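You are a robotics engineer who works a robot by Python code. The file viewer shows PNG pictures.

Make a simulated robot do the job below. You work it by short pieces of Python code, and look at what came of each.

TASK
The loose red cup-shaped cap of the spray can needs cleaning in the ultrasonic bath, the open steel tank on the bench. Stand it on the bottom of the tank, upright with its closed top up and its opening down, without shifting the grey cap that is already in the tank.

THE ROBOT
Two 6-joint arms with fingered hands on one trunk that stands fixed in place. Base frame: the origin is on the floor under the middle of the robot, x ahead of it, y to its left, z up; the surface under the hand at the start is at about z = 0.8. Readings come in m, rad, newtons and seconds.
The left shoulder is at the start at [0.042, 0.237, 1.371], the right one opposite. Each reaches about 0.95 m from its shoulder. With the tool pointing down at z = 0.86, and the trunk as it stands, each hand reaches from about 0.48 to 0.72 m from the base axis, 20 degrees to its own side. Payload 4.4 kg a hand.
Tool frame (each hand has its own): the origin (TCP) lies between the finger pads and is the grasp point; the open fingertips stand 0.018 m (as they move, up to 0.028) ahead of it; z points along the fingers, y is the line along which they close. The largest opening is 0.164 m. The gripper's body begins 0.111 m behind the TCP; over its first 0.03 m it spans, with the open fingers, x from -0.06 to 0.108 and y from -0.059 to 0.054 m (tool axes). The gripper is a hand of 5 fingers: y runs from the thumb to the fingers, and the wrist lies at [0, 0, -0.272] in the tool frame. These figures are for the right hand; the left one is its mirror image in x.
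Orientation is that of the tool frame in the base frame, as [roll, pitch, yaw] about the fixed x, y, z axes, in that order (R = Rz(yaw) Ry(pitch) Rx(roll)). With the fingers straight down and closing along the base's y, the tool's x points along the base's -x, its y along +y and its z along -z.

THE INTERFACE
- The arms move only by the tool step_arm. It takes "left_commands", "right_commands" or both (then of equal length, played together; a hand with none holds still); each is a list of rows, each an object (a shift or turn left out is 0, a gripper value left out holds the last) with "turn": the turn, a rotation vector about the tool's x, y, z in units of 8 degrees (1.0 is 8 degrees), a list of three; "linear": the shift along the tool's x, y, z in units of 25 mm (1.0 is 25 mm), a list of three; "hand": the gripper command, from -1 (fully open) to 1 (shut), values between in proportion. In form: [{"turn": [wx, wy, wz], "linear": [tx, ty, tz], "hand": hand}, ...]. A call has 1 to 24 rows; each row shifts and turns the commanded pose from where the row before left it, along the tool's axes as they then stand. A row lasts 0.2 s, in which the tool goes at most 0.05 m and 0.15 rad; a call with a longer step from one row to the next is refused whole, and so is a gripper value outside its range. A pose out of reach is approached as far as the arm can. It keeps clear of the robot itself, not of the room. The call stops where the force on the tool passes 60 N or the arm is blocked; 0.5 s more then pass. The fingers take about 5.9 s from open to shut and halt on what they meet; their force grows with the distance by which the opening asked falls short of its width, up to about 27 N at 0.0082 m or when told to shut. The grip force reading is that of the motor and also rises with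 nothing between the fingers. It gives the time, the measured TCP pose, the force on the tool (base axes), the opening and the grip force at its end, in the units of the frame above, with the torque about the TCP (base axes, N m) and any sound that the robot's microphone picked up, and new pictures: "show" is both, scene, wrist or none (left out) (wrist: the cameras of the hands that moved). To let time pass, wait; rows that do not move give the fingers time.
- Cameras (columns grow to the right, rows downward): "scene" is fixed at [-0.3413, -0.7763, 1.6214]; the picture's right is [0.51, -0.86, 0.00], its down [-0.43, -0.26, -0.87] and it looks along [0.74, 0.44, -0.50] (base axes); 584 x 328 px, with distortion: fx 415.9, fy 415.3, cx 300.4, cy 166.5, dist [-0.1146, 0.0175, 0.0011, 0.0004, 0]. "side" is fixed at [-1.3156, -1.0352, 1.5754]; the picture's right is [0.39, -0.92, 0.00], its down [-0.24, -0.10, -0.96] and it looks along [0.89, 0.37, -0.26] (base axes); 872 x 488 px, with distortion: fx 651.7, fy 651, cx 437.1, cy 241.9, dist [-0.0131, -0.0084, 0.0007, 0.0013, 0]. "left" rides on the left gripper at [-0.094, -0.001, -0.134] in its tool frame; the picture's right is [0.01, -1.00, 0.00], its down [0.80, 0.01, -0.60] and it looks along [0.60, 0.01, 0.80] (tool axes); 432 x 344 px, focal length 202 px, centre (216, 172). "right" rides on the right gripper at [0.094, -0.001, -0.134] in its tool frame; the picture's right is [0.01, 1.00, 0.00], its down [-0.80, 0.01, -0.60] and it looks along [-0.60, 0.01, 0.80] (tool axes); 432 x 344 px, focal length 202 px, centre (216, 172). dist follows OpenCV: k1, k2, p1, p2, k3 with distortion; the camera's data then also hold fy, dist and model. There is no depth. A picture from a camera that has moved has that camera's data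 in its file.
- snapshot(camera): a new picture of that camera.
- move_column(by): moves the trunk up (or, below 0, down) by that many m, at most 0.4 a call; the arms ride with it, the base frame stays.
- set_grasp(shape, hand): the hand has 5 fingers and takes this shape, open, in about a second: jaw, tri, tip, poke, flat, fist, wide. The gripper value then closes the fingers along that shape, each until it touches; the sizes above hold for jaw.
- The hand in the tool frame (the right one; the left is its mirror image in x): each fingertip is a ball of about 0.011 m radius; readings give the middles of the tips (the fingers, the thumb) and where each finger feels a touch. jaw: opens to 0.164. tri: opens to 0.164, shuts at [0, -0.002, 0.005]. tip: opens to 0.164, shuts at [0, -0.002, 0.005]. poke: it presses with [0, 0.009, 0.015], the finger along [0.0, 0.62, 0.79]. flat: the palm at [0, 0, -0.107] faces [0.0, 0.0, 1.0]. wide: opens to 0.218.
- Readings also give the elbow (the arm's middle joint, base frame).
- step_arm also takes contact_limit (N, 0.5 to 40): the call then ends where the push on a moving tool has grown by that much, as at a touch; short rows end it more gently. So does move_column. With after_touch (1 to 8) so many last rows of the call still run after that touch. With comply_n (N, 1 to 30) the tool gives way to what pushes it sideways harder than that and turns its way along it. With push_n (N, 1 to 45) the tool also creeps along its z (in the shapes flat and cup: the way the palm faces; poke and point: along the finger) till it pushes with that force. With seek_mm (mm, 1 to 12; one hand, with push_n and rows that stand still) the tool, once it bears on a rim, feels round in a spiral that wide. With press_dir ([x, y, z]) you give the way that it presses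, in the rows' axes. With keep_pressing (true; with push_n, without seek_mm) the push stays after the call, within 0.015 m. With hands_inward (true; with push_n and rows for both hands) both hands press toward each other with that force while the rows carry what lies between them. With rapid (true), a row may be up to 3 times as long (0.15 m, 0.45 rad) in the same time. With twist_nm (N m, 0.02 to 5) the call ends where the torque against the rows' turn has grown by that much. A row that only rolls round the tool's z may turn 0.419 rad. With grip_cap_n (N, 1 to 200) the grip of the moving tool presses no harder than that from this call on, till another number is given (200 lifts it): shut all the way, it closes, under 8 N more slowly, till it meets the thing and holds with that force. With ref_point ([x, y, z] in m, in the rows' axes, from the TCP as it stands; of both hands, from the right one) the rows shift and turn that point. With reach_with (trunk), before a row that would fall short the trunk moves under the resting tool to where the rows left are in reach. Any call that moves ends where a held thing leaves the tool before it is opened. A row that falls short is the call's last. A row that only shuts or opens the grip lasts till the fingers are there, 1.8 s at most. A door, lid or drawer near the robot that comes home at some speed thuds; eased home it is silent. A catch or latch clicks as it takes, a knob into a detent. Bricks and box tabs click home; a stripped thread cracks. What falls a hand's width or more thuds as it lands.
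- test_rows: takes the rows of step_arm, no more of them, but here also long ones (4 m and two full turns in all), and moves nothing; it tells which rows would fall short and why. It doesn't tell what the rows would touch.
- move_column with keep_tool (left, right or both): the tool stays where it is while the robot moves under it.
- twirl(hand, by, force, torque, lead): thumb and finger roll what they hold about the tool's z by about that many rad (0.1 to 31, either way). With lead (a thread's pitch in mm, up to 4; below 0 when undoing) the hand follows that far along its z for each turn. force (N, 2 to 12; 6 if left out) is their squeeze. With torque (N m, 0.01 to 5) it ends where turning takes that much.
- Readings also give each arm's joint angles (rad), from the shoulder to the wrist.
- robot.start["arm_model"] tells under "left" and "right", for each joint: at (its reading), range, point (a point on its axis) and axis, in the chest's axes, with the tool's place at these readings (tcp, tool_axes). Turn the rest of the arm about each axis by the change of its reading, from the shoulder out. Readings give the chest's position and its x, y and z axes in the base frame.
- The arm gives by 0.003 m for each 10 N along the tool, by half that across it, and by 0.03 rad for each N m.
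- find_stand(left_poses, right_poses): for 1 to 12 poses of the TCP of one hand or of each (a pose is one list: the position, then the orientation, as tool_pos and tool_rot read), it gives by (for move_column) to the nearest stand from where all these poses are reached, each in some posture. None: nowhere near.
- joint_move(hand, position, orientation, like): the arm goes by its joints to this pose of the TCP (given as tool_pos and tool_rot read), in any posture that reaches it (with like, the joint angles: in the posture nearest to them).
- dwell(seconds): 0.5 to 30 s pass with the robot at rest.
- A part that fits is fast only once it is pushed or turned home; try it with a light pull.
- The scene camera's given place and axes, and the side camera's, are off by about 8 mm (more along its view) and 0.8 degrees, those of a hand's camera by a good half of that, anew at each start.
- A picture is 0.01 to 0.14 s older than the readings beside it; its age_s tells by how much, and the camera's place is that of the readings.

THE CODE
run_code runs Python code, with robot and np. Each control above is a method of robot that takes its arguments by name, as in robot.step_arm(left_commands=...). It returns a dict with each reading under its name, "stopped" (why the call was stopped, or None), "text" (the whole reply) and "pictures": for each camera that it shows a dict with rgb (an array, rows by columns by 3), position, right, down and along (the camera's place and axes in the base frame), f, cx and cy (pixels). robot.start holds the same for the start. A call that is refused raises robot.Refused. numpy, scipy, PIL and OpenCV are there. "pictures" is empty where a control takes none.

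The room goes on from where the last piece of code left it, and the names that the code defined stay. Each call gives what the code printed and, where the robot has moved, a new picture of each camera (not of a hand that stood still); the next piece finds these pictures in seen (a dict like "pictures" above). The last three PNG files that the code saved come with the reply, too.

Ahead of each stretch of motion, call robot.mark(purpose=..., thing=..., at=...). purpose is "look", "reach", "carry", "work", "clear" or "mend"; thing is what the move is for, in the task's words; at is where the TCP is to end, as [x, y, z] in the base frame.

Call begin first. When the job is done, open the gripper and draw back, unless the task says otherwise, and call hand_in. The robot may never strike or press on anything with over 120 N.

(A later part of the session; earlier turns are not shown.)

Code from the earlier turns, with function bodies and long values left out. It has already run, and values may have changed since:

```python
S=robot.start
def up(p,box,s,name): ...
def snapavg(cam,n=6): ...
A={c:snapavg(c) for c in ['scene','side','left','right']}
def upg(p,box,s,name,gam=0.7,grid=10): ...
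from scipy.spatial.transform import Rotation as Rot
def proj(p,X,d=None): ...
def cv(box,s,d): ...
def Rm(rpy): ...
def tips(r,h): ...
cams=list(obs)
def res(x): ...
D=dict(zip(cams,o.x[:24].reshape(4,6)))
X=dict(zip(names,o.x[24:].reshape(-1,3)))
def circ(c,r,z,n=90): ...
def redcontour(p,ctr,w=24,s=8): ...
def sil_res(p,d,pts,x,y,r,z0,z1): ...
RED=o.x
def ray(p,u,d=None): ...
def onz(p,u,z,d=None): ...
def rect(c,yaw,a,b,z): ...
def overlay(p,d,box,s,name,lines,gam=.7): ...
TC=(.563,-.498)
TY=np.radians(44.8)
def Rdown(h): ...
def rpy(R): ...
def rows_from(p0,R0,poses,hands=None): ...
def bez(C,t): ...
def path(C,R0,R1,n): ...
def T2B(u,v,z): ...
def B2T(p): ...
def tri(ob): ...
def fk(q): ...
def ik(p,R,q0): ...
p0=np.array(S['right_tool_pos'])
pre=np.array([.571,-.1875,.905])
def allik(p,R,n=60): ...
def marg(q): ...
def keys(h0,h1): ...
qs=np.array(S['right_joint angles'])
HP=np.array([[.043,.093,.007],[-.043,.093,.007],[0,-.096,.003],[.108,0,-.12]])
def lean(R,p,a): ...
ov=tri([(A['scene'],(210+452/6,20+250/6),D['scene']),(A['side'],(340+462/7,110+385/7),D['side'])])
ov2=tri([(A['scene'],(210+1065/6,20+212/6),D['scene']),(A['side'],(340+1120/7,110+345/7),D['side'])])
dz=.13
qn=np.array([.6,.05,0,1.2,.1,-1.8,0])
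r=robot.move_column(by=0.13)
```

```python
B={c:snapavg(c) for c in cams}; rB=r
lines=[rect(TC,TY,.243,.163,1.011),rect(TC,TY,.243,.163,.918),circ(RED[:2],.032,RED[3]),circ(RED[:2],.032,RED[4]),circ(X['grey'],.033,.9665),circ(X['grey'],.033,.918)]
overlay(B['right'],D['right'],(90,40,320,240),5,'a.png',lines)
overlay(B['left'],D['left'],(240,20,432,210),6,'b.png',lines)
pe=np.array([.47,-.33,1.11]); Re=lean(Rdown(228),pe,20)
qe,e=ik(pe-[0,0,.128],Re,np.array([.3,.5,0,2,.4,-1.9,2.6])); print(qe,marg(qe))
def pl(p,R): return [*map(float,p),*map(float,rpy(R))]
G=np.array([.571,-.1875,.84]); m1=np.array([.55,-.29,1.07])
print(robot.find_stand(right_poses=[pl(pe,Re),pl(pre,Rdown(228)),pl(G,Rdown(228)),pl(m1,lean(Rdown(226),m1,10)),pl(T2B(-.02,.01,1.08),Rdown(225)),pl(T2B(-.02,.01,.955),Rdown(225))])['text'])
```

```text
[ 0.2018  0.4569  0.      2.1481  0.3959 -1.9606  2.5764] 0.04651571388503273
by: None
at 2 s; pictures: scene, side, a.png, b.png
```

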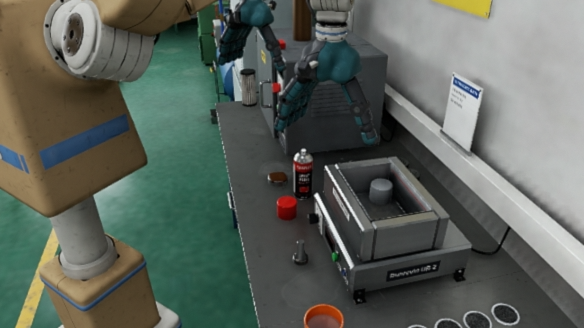

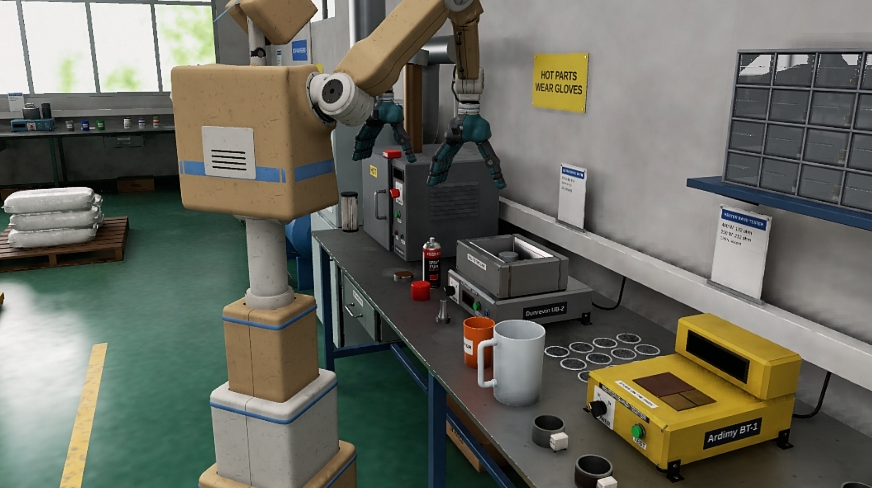

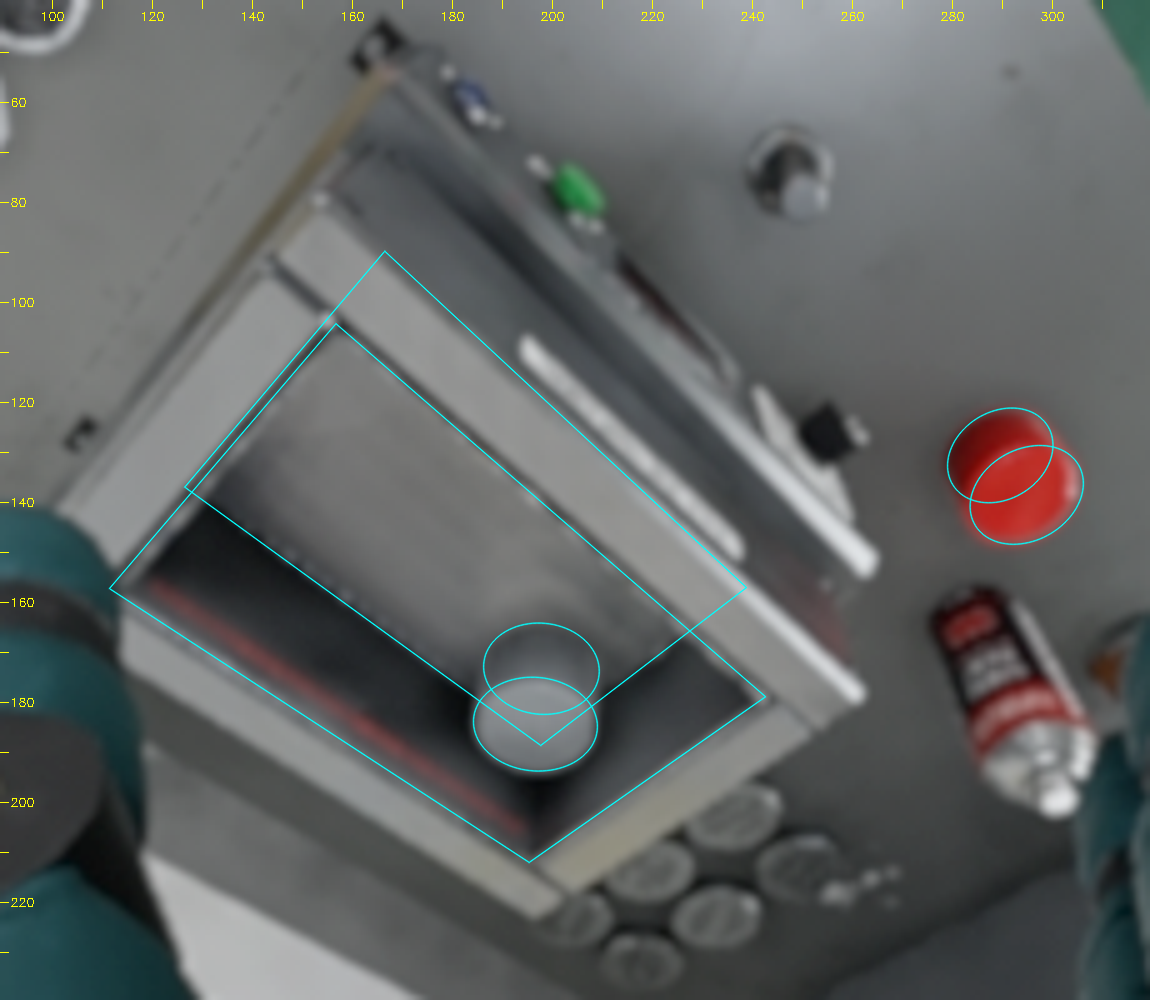

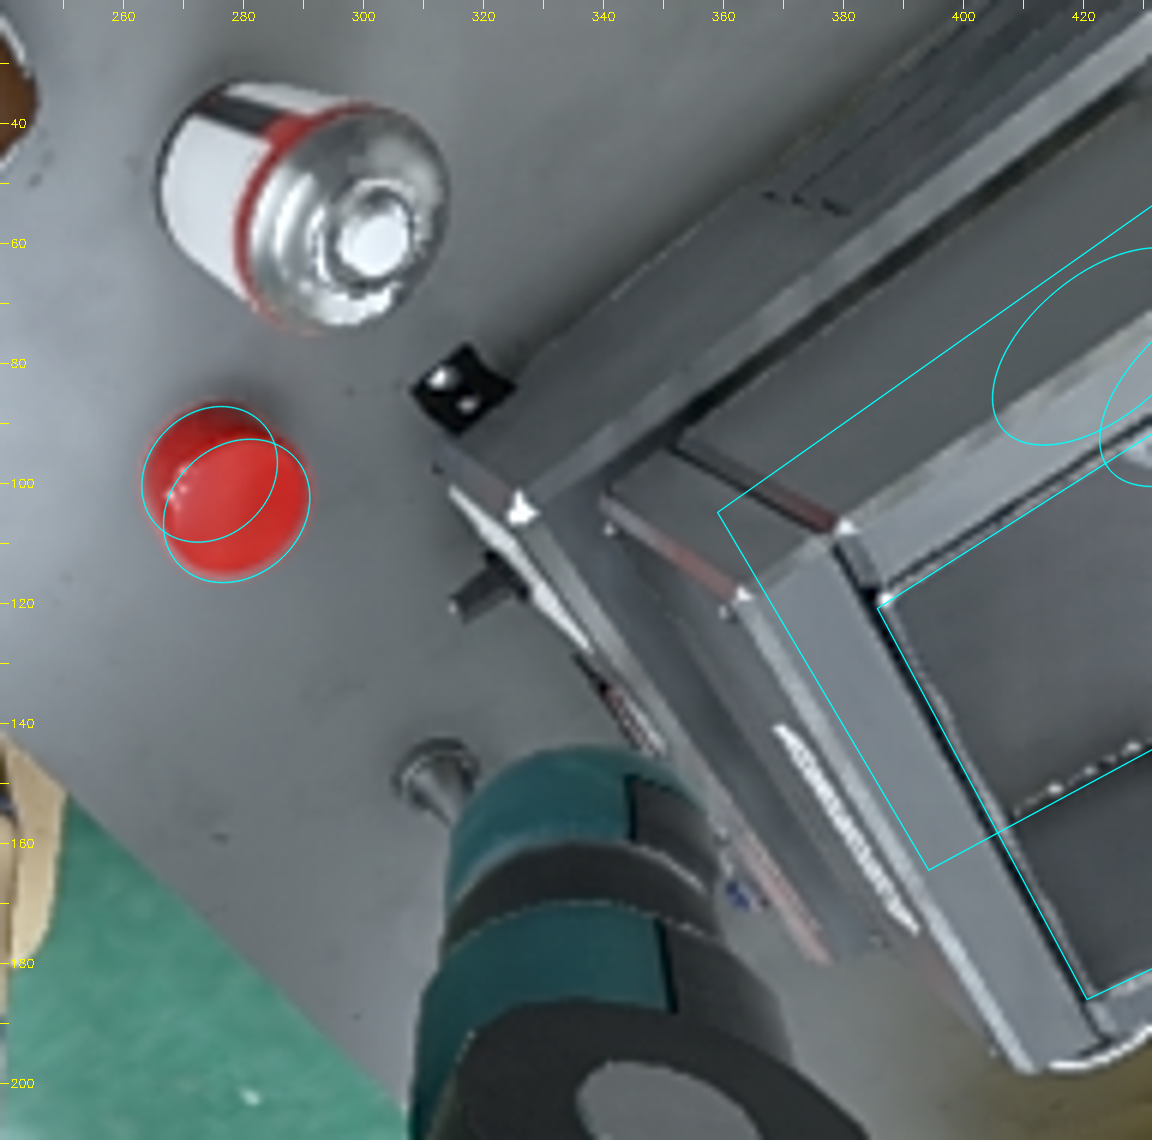

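```python
def chk(p,R):
    q,e=ik(np.array(p)-[0,0,.128],R,np.array([.3,.5,0,1.6,.4,-1.9,2.4]))
    print(np.array(p),q,round(marg(q),3),robot.find_stand(right_poses=[pl(p,R)])['text'])
for p,R in [(pe,Re),(pre,Rdown(228)),(G,Rdown(228)),(m1,lean(Rdown(226),m1,10)),(T2B(-.02,.01,1.08),Rdown(225)),(T2B(-.02,.01,.955),Rdown(225))]: chk(p,R)
for p,a in [(pe,25),(pe,30),((.49,-.33,1.10),22),((.5,-.36,1.11),22),(m1,14)]: chk(p,lean(Rdown(228),p,a))
```

```text
[ 0.47 -0.33  1.11] [ 0.2018  0.4569  0.      2.1481  0.3959 -1.9606  2.5764] 0.047 by: 0.0
[ 0.571  -0.1875  0.905 ] [ 0.5905  0.0392  0.      1.0273  0.0804 -1.5861  2.4495] 0.421 by: -0.1
[ 0.571  -0.1875  0.84  ] [ 0.645   0.0363  0.      0.7344  0.088  -1.3456  2.442 ] 0.438 by: -0.2
[ 0.55 -0.29  1.07] [ 0.4565  0.2979  0.      1.6944  0.2969 -1.9503  2.5046] 0.057 by: 0.0
[ 0.5418 -0.505   1.08  ] [ 0.5489  0.7523  0.      1.2407  0.704  -1.8461  2.2903] 0.161 by: 0.0
[ 0.5418 -0.505   0.955 ] [ 0.5201  0.6195  0.      0.9758  0.5723 -1.5709  2.1717] 0.436 by: -0.2
[ 0.47 -0.33  1.11] [ 0.1405  0.432   0.      2.2063  0.3254 -1.8831  2.554 ] 0.124 by: 0.0
[ 0.47 -0.33  1.11] [ 0.076   0.3983  0.      2.2556  0.2499 -1.7945  2.5245] 0.213 by: 0.0
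[ 0.49 -0.33  1.1 ] [ 0.2062  0.4231  0.      2.0968  0.3415 -1.8907  2.5362] 0.116 by: 0.0
[ 0.5  -0.36  1.11] [ 0.2311  0.5323  0.      2.0541  0.4314 -1.8653  2.5663] 0.142 by: 0.0
[ 0.55 -0.29  1.07] [ 0.4092  0.2883  0.      1.7607  0.2691 -1.9017  2.4666] 0.105 by: 0.0
at 2 s; pictures: scene, side
```

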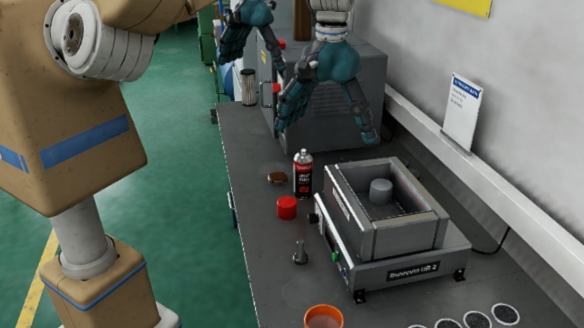

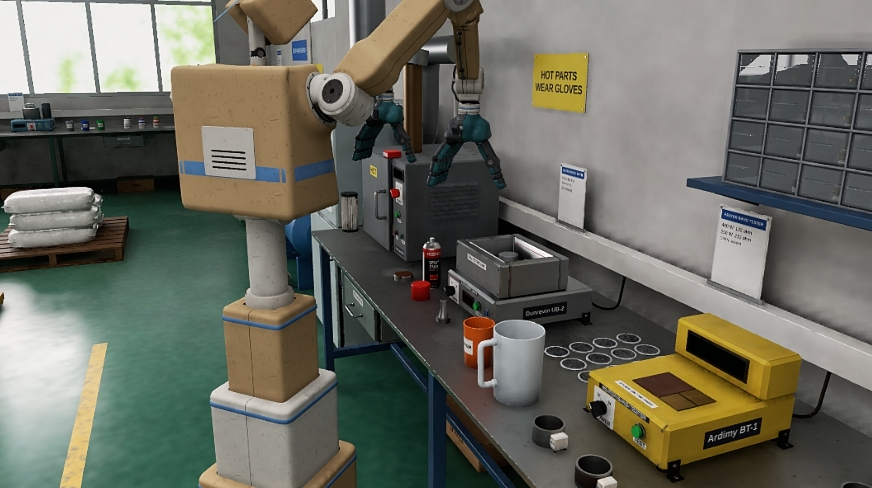

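```python
pc=np.array(r['right_tool_pos']); Rc=Rm(r['right_tool_rot'])
for p,R in [(pre,Rdown(228)),(G,Rdown(228)),(G-[0,0,.01],Rdown(228)),(T2B(-.02,.01,.955),Rdown(225))]:
    print(p,robot.test_rows(right_commands=rows_from(pc,Rc,[(p,R)]))['text'].split('\n')[0])
for z in [1.04,1.0,.97,.955,.94]:
    for h in [225,45]: chk(T2B(-.02,.01,z),Rdown(h))
for z in [1.0,.95,.9,.87,.84]:
    for h in [228,70]: chk([.571,-.1875,z],Rdown(h))
```

```text
[ 0.571  -0.1875  0.905 ] right hand would fall short: row 1 (row 1: joint 2 at its end (1 is at the shoulder); short by 0.453 m and 2.391 rad; another posture of the arm reaches the last pose; with reach_with the robot looks for a place from which the rows are in reach)
[ 0.571  -0.1875  0.84  ] right hand would fall short: row 1 (row 1: joint 2 at its end (1 is at the shoulder); short by 0.503 m and 2.391 rad; another posture of the arm reaches the last pose; with reach_with the robot looks for a place from which the rows are in reach)
[ 0.571  -0.1875  0.83  ] right hand would fall short: row 1 (row 1: joint 2 at its end (1 is at the shoulder); short by 0.511 m and 2.391 rad; another posture of the arm reaches the last pose; with reach_with the robot looks for a place from which the rows are in reach)
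[ 0.5418 -0.505   0.955 ] right hand would fall short: row 1 (row 1: joint 2 at its end (1 is at the shoulder); short by 0.338 m and 2.304 rad; another posture of the arm reaches the last pose; with reach_with the robot looks for a place from which the rows are in reach)
[ 0.5418 -0.505   1.04  ] [ 0.527   0.7091  0.      1.1779  0.6587 -1.7669  2.2558] 0.24 by: -0.1
[ 0.5418 -0.505   1.04  ] [ 0.5272  0.7091  0.      1.1775  0.6586 -1.7668 -0.886 ] 0.24 by: -0.1
[ 0.5418 -0.505   1.    ] [ 0.5163  0.6662  0.      1.0961  0.6158 -1.6802  2.2182] 0.327 by: -0.1
[ 0.5418 -0.505   1.    ] [ 0.5165  0.6662  0.      1.0957  0.6157 -1.6801 -0.9235] 0.327 by: -0.1
[ 0.5418 -0.505   0.97  ] [ 0.5167  0.6348  0.      1.0198  0.5861 -1.609   2.1878] 0.398 by: -0.2
[ 0.5418 -0.505   0.97  ] [ 0.5169  0.6348  0.      1.0194  0.5861 -1.6089 -0.9539] 0.398 by: -0.2
[ 0.5418 -0.505   0.955 ] [ 0.5201  0.6195  0.      0.9758  0.5723 -1.5709  2.1717] 0.436 by: -0.2
[ 0.5418 -0.505   0.955 ] [ 0.5203  0.6195  0.      0.9754  0.5723 -1.5707 -0.9701] 0.436 by: -0.2
[ 0.5418 -0.505   0.94  ] [ 0.526   0.6044  0.      0.9272  0.5594 -1.5307  2.1548] 0.476 by: -0.2
[ 0.5418 -0.505   0.94  ] [ 0.5263  0.6045  0.      0.9267  0.5593 -1.5305 -0.987 ] 0.477 by: -0.2
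[ 0.571  -0.1875  1.    ] [ 0.6092  0.0588  0.      1.2866  0.1038 -1.8626  2.4716] 0.145 by: 0.0
[ 0.571  -0.1875  1.    ] [ 0.6094  0.0589  0.      1.2863  0.1039 -1.8625  5.2292] -2.227 by: 0.0
[ 0.571  -0.1875  0.95  ] [ 0.589   0.0461  0.      1.1667  0.087  -1.7238  2.4576] 0.283 by: -0.1
[ 0.571  -0.1875  0.95  ] [ 0.5891  0.0462  0.      1.1664  0.0871 -1.7237  5.2152] -2.213 by: -0.1
[ 0.571  -0.1875  0.9   ] [ 0.5921  0.0387  0.      1.0095  0.0802 -1.5698  2.4488] 0.437 by: -0.1
[ 0.571  -0.1875  0.9   ] [ 0.5923  0.0388  0.      1.0091  0.0803 -1.5696  5.2064] -2.204 by: -0.1
[ 0.571  -0.1875  0.87  ] [ 0.6094  0.0366  0.      0.8887  0.0814 -1.4657  2.4452] 0.438 by: -0.1
[ 0.571  -0.1875  0.87  ] [ 0.6096  0.0367  0.      0.8884  0.0815 -1.4656  5.2028] -2.201 by: -0.1
[ 0.571  -0.1875  0.84  ] [ 0.645   0.0363  0.      0.7344  0.088  -1.3456  2.442 ] 0.438 by: -0.2
[ 0.571  -0.1875  0.84  ] [ 0.6453  0.0363  0.      0.7339  0.0881 -1.3454  5.1996] -2.198 by: -0.2
at 2 s; pictures: scene, side
```

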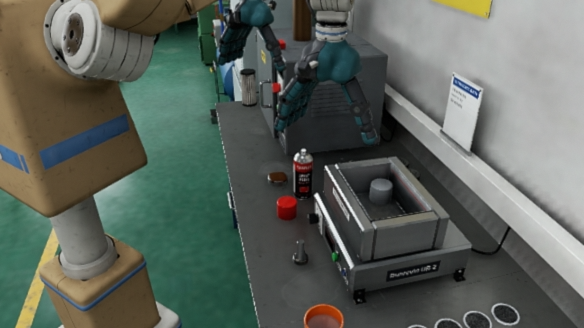

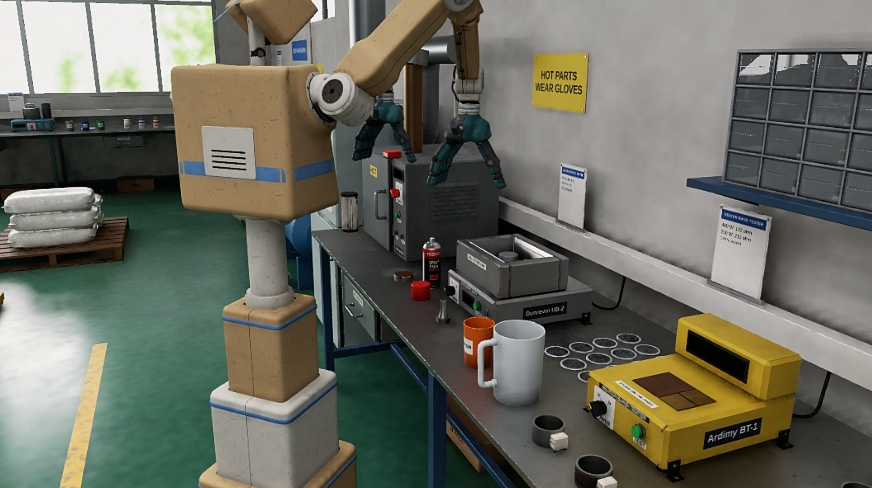

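```python
pe=np.array([.485,-.325,1.11]); Re=lean(Rdown(228),pe,22)
qe,e=ik(pe-[0,0,.128],Re,np.array([.3,.5,0,2,.4,-1.9,2.6])); print(qe,marg(qe))
robot.mark(purpose='reach',thing='red cap of the spray can',at=[.571,-.1875,.84])
def show(r):
    print('stopped:',r['stopped']); print('\n'.join(l for l in r['text'].split('\n') if not l.startswith('left_') or l.startswith('left_wrist')))
try:
    r=robot.joint_move(hand='right',position=pl(pe,Re)[:3],orientation=pl(pe,Re)[3:],like=[float(a) for a in qe]); show(r)
except robot.Refused as ex: print('refused',ex)
```

```text
[ 0.2133  0.4238  0.      2.1285  0.3501 -1.9258  2.5514] 0.08132269703065442
stopped: None
t: 7.9
left_wrist_force: [0.8, 0.1, -0.1]
right_tool_pos: [0.4865, -0.3261, 1.1091]
right_tool_rot: [-2.937, -0.331, -0.763]
right_wrist_force: [0.4, 0.3, -0.3]
right_torque: [0.0, -0.03, -0.02]
right_finger_gap: 0.1639
right_grasp_force: 0.1
right_shape: jaw
right_fingertips: [[0.0434, 0.0925, 0.007], [0.014, 0.0936, 0.0067], [-0.0139, 0.0927, 0.0065], [-0.0429, 0.0939, 0.007], [0.0001, -0.0961, 0.004]]
right_joint angles: [0.195, 0.415, 0.0, 2.155, 0.34, -1.932, 2.546]
right_elbow: [0.1228, -0.3818, 1.1734]
trunk travel left (down, up): [-0.735, 0.007]
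chest position: [0.0101, -0.0037, 1.4819]
chest axes: [[1.0, 0.0, -0.0062], [0.0, 1.0, 0.0024], [0.0062, -0.0024, 1.0]]
at 8 s; pictures: scene, right, side
```

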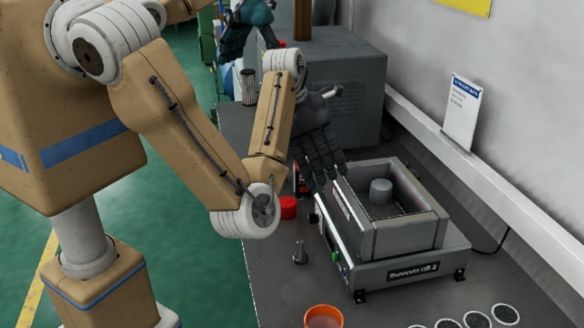

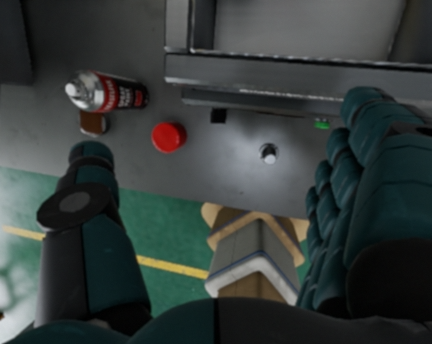

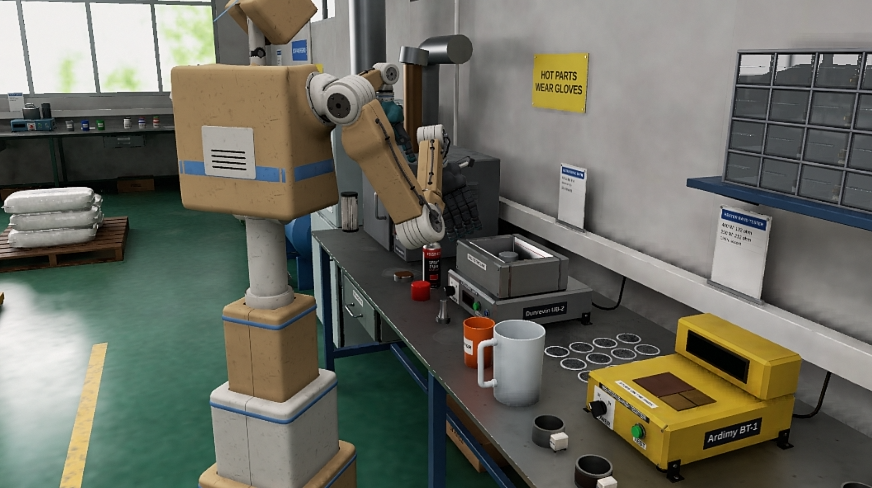

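```python
C={c:snapavg(c) for c in ['scene','side','right']}; rC=r
def pose(r): return np.array(r['right_tool_pos']),Rm(r['right_tool_rot'])
pc,Rc=pose(r)
lines=[rect(TC,TY,.243,.163,1.011),rect(TC,TY,.305,.225,1.011),circ(RED[:2],.032,RED[3]),circ(RED[:2],.032,RED[4])]
overlay(C['right'],D['right'],(50,0,300,190),5,'a.png',lines)
ax=[pc+np.array([[0,0,0],[0,0,-.134],[.094,0,-.134]])@Rc.T, pc+np.array([[.108,-.02,-.111],[.108,.02,-.111],[.108,.02,-.141],[.108,-.02,-.141],[.108,-.02,-.111]])@Rc.T,tips(r,'right')]
overlay(C['scene'],D['scene'],(260,60,380,210),7,'b.png',ax)
pre=np.array([.571,-.1875,.90])
P1=path([pc,[.515,-.26,1.07],[.569,-.19,1.0],pre],Rc,Rdown(228),13)
q=np.array(r['right_joint angles'])
for p,R in P1:
    q,e=ik(p-[0,0,.128],R,q); print(B2T(p),round(marg(q),3),'finger',B2T(p+R@[.043,.08,.015]),'cam',B2T(p+R@[.115,0,-.12]))
print(robot.test_rows(right_commands=rows_from(pc,Rc,P1+[(G,Rdown(228))]))['text'])
```

```text
[0.074  0.1787 1.1048] 0.078 finger [-0.      0.1262  1.0895] cam [0.0525 0.106  1.2527]
[0.0863 0.1831 1.0972] 0.065 finger [0.012  0.1309 1.0818] cam [0.0665 0.1078 1.244 ]
[0.1025 0.1883 1.0863] 0.058 finger [0.0279 0.1365 1.0709] cam [0.0849 0.1097 1.2317]
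[0.1214 0.1938 1.0723] 0.064 finger [0.0466 0.1424 1.0569] cam [0.1065 0.1111 1.2157]
[0.1417 0.199  1.0553] 0.083 finger [0.0665 0.1482 1.0399] cam [0.1298 0.1118 1.1963]
[0.162  0.2036 1.0356] 0.115 finger [0.0865 0.1533 1.0201] cam [0.1532 0.1118 1.1739]
[0.1809 0.2075 1.0136] 0.157 finger [0.105  0.1577 0.9981] cam [0.1752 0.111  1.1488]
[0.197  0.2104 0.99  ] 0.208 finger [0.1207 0.1612 0.9746] cam [0.1942 0.1095 1.1221]
[0.2093 0.2125 0.9661] 0.263 finger [0.1327 0.1638 0.9508] cam [0.2093 0.1075 1.095 ]
[0.2176 0.2137 0.9434] 0.319 finger [0.1406 0.1655 0.9282] cam [0.2198 0.1052 1.0693]
[0.2221 0.2144 0.9238] 0.37 finger [0.1449 0.1665 0.9087] cam [0.2263 0.1029 1.047 ]
[0.224  0.2146 0.9088] 0.412 finger [0.1466 0.1671 0.8938] cam [0.2296 0.101  1.03  ]
[0.2245 0.2147 0.9   ] 0.437 finger [0.147  0.1673 0.885 ] cam [0.2309 0.0999 1.02  ]
every row is in reach
right fingertips at the last pose, as now bent (base frame): [[0.538, -0.284, 0.834], [0.517, -0.264, 0.834], [0.496, -0.245, 0.834], [0.475, -0.226, 0.834], [0.634, -0.115, 0.837]]
at 8 s; pictures: scene, side, a.png, b.png
```

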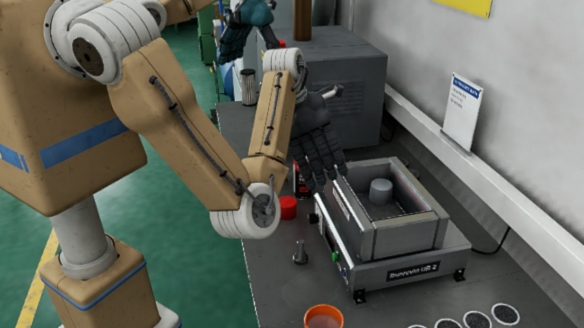

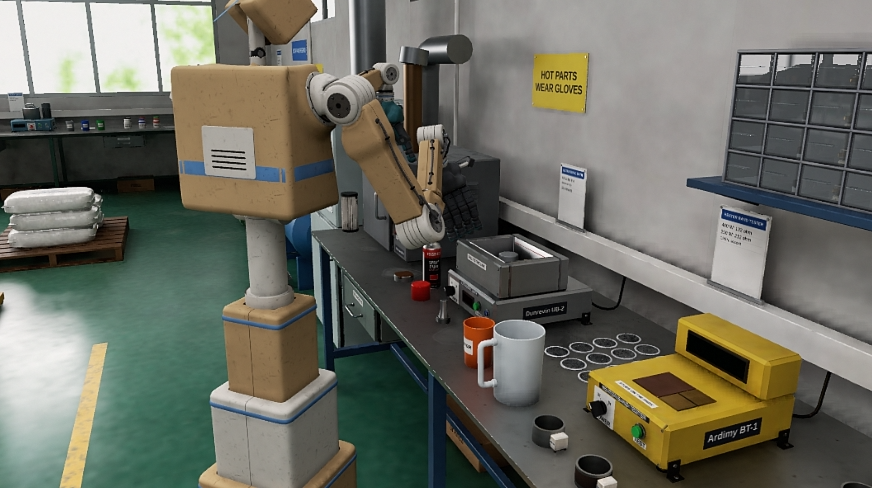

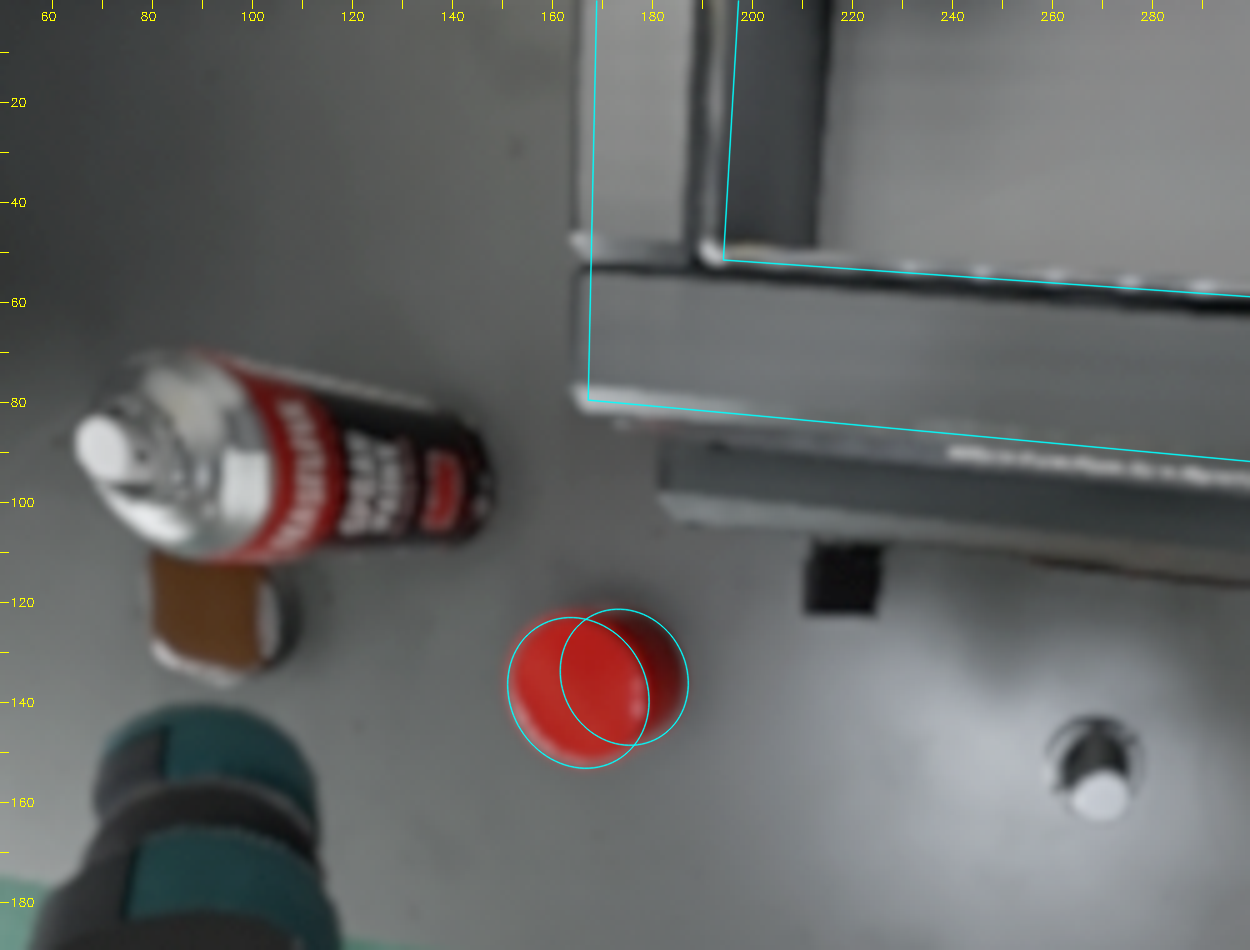

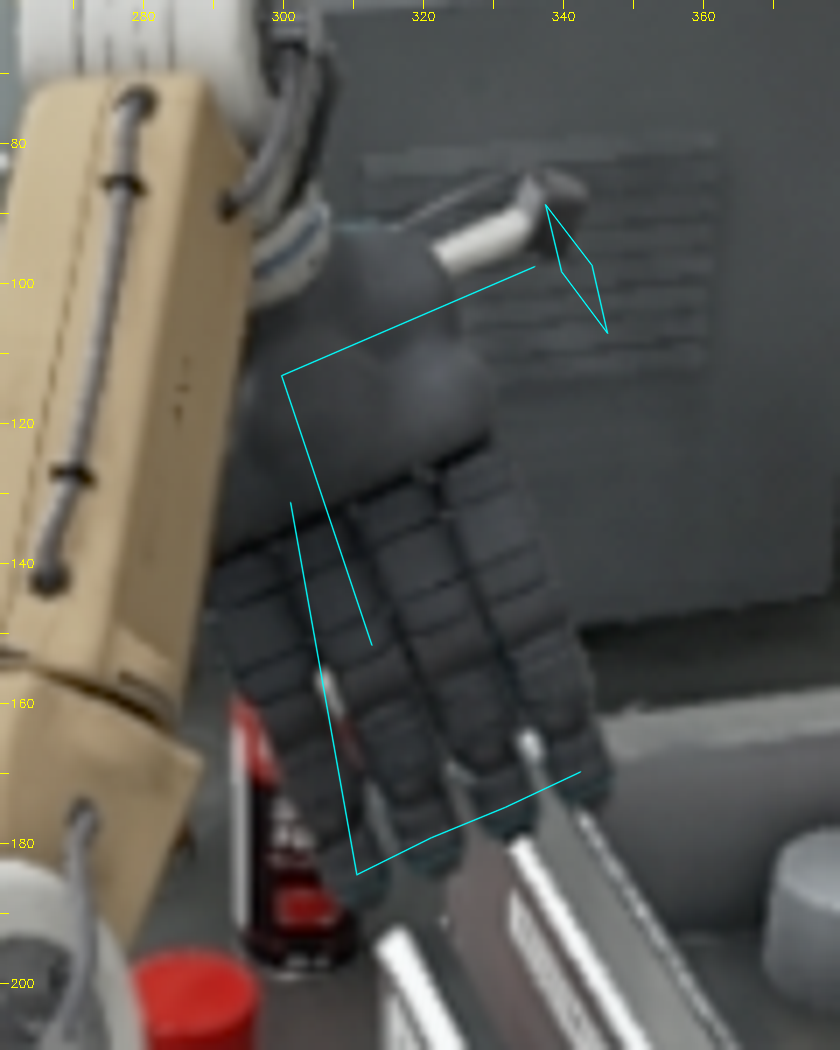

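```python
robot.mark(purpose='reach',thing='red cap of the spray can',at=[.571,-.1875,.84])
r=robot.step_arm(right_commands=rows_from(pc,Rc,P1,-0.15)); show(r)
E={c:snapavg(c) for c in cams}; rE=r
lines=[circ(RED[:2],.032,RED[3]),circ(RED[:2],.032,RED[4])]
overlay(E['right'],D['right'],(60,0,380,260),4,'a.png',lines)
overlay(E['left'],D['left'],(200,20,400,200),5,'b.png',lines)
print(B2T(tips(r,'right')))
```

```text
stopped: None
t: 11.8
left_wrist_force: [-0.3, 0.0, -0.1]
right_tool_pos: [0.5697, -0.1854, 0.8995]
right_tool_rot: [3.14, 0.005, -0.735]
right_wrist_force: [0.0, -0.1, 1.3]
right_torque: [-0.04, -0.02, -0.04]
right_finger_gap: 0.0949
right_grasp_force: 0.0
right_shape: jaw
right_fingertips: [[0.0427, 0.0599, 0.0064], [0.0141, 0.0584, 0.0056], [-0.0139, 0.0596, 0.0058], [-0.0428, 0.0585, 0.0052], [0.0, -0.0619, 0.0032]]
right_joint angles: [0.557, 0.024, 0.0, 1.072, 0.065, -1.599, 2.454]
right_elbow: [0.2355, -0.2324, 1.1971]
right joints allow a turn about the tool's z of: [0.524, -5.411]
trunk travel left (down, up): [-0.735, 0.007]
chest position: [0.0111, -0.0016, 1.4817]
chest axes: [[1.0, 0.0, -0.0072], [0.0, 1.0, 0.0013], [0.0072, -0.0013, 1.0]]
[[0.1675 0.1713 0.893 ]
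 [0.1675 0.1999 0.8939]
 [0.1647 0.2278 0.8939]
 [0.1643 0.2567 0.8946]
 [0.2868 0.2204 0.8962]]
at 12 s; pictures: scene, right, side, a.png, b.png
```

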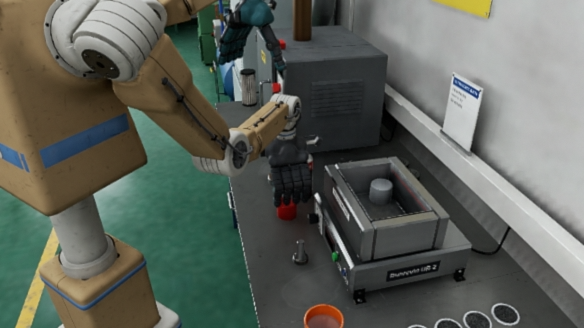

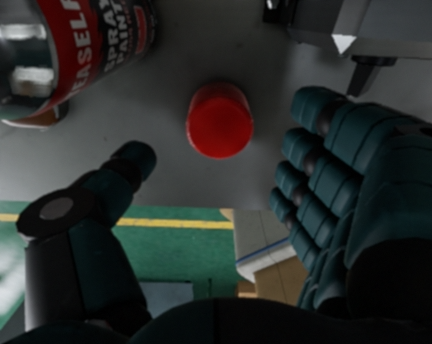

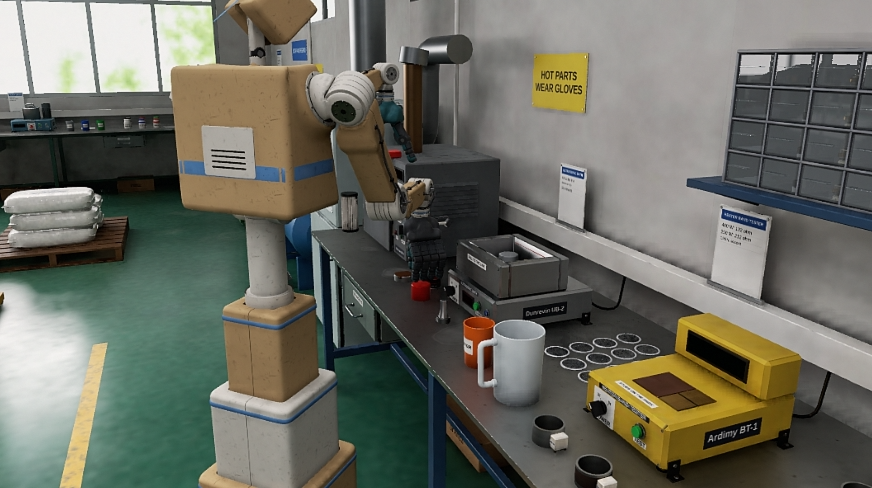

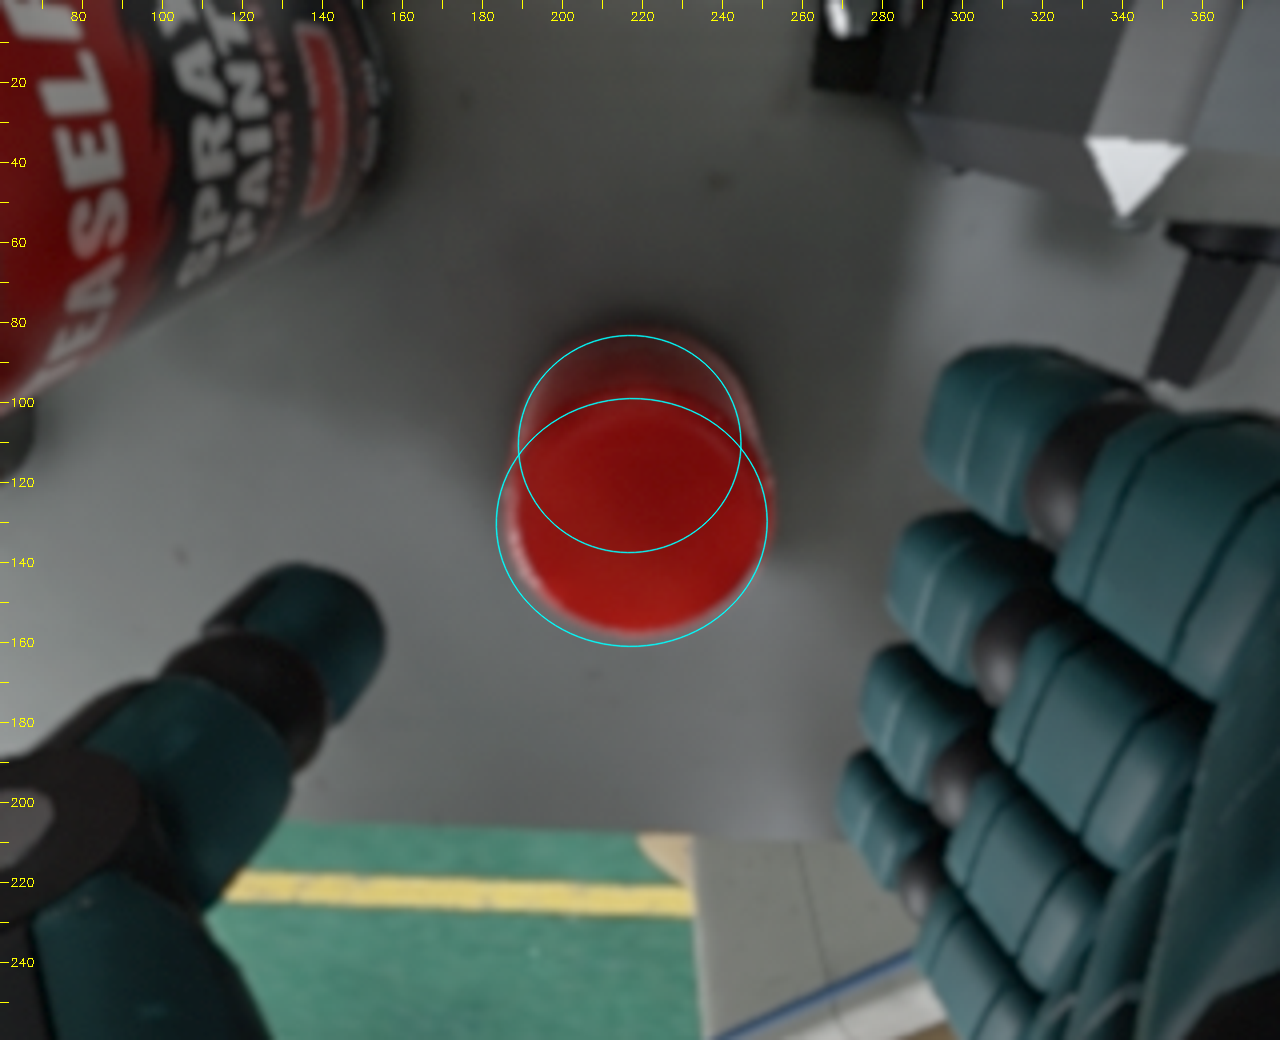

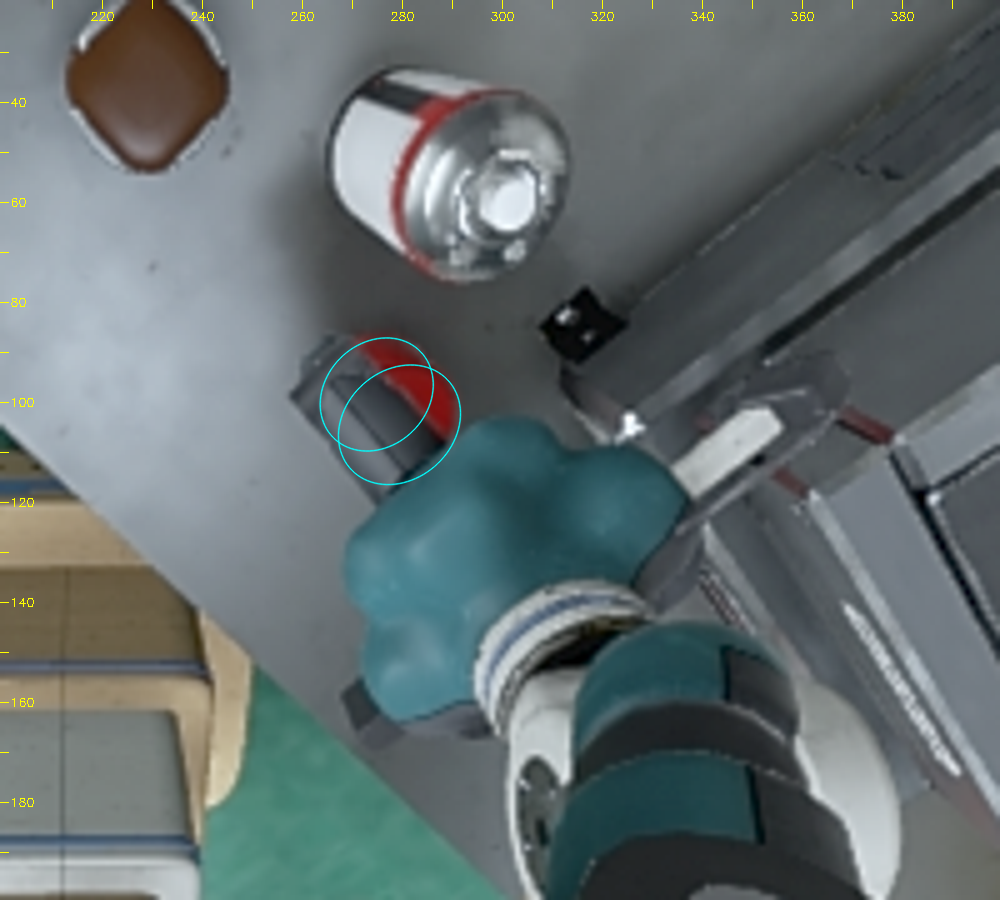

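```python
pc,Rc=pose(r)
def ontoolx(p,u,x,r,d):
    c,v=ray(p,u,d); pc,Rc=pose(r); c=Rc.T@(c-pc); v=Rc.T@v; return c+v*(x-c[0])/v[0]
for d in [None,D['right']]:
    print('tips px',proj(E['right'],tips(r,'right'),d).round(1).tolist())
    for nm,u,x in [('thumb disc',(57,208),.015),('thumb outer',(17,225),0.005),('thumb dip outer',(82,176),0.0),('thumb prox outer',(27,320),0.005),('dip',(335,117),.045),('pip',(405,275),.05),('pip inner',(347,275),.045)]:
        print(nm,ontoolx(E['right'],u,x,r,d))
    kn=tri([(E['right'],(346,94),d),(C['right'],(210.5,122),d),(B['left'],(315,120),D['left'])]); print('knob',B2T(kn))
    print('base corner',B2T(tri([(E['right'],(342,42),d),(B['left'],(326.3,104.5),D['left']),(A['left'],(355.5,128),D['left'])])))
    print('red top',onz(E['right'],(219.5,127),.851,d))
upg(E['right'],(0,0,432,344),3,'a.png',.55)
upg(E['side'],(385,190,485,310),9,'b.png',.55)
upg(E['scene'],(255,120,345,235),9,'c.png',.55)
```

```text
tips px [[298.9, 113.4], [288.1, 148.8], [282.1, 176.4], [274.9, 200.4], [139.0, 163.8]]
thumb disc [ 0.015  -0.0828 -0.0598]
thumb outer [ 0.005  -0.1069 -0.0631]
thumb dip outer [ 0.     -0.0997 -0.0135]
thumb prox outer [ 0.005  -0.0694 -0.1065]
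dip [ 0.045   0.0792 -0.0056]
pip [ 0.05    0.0426 -0.1114]
pip inner [ 0.045   0.0329 -0.109 ]
knob [0.124  0.1652 0.8645]
base corner [0.1501 0.1293 0.8809]
red top [ 0.5757 -0.1973  0.851 ]
tips px [[307.2, 106.4], [294.9, 144.6], [288.0, 173.9], [279.9, 199.2], [137.3, 161.0]]
thumb disc [ 0.015  -0.0781 -0.0598]
thumb outer [ 0.005  -0.1013 -0.0622]
thumb dip outer [ 0.     -0.0947 -0.016 ]
thumb prox outer [ 0.005  -0.0666 -0.1024]
dip [ 0.045   0.0663 -0.0174]
pip [ 0.05    0.0345 -0.1087]
pip inner [ 0.045   0.0266 -0.1063]
knob [0.1261 0.1691 0.8647]
base corner [0.166  0.1337 0.9023]
red top [ 0.5737 -0.1928  0.851 ]
at 12 s; pictures: a.png, b.png, c.png
```

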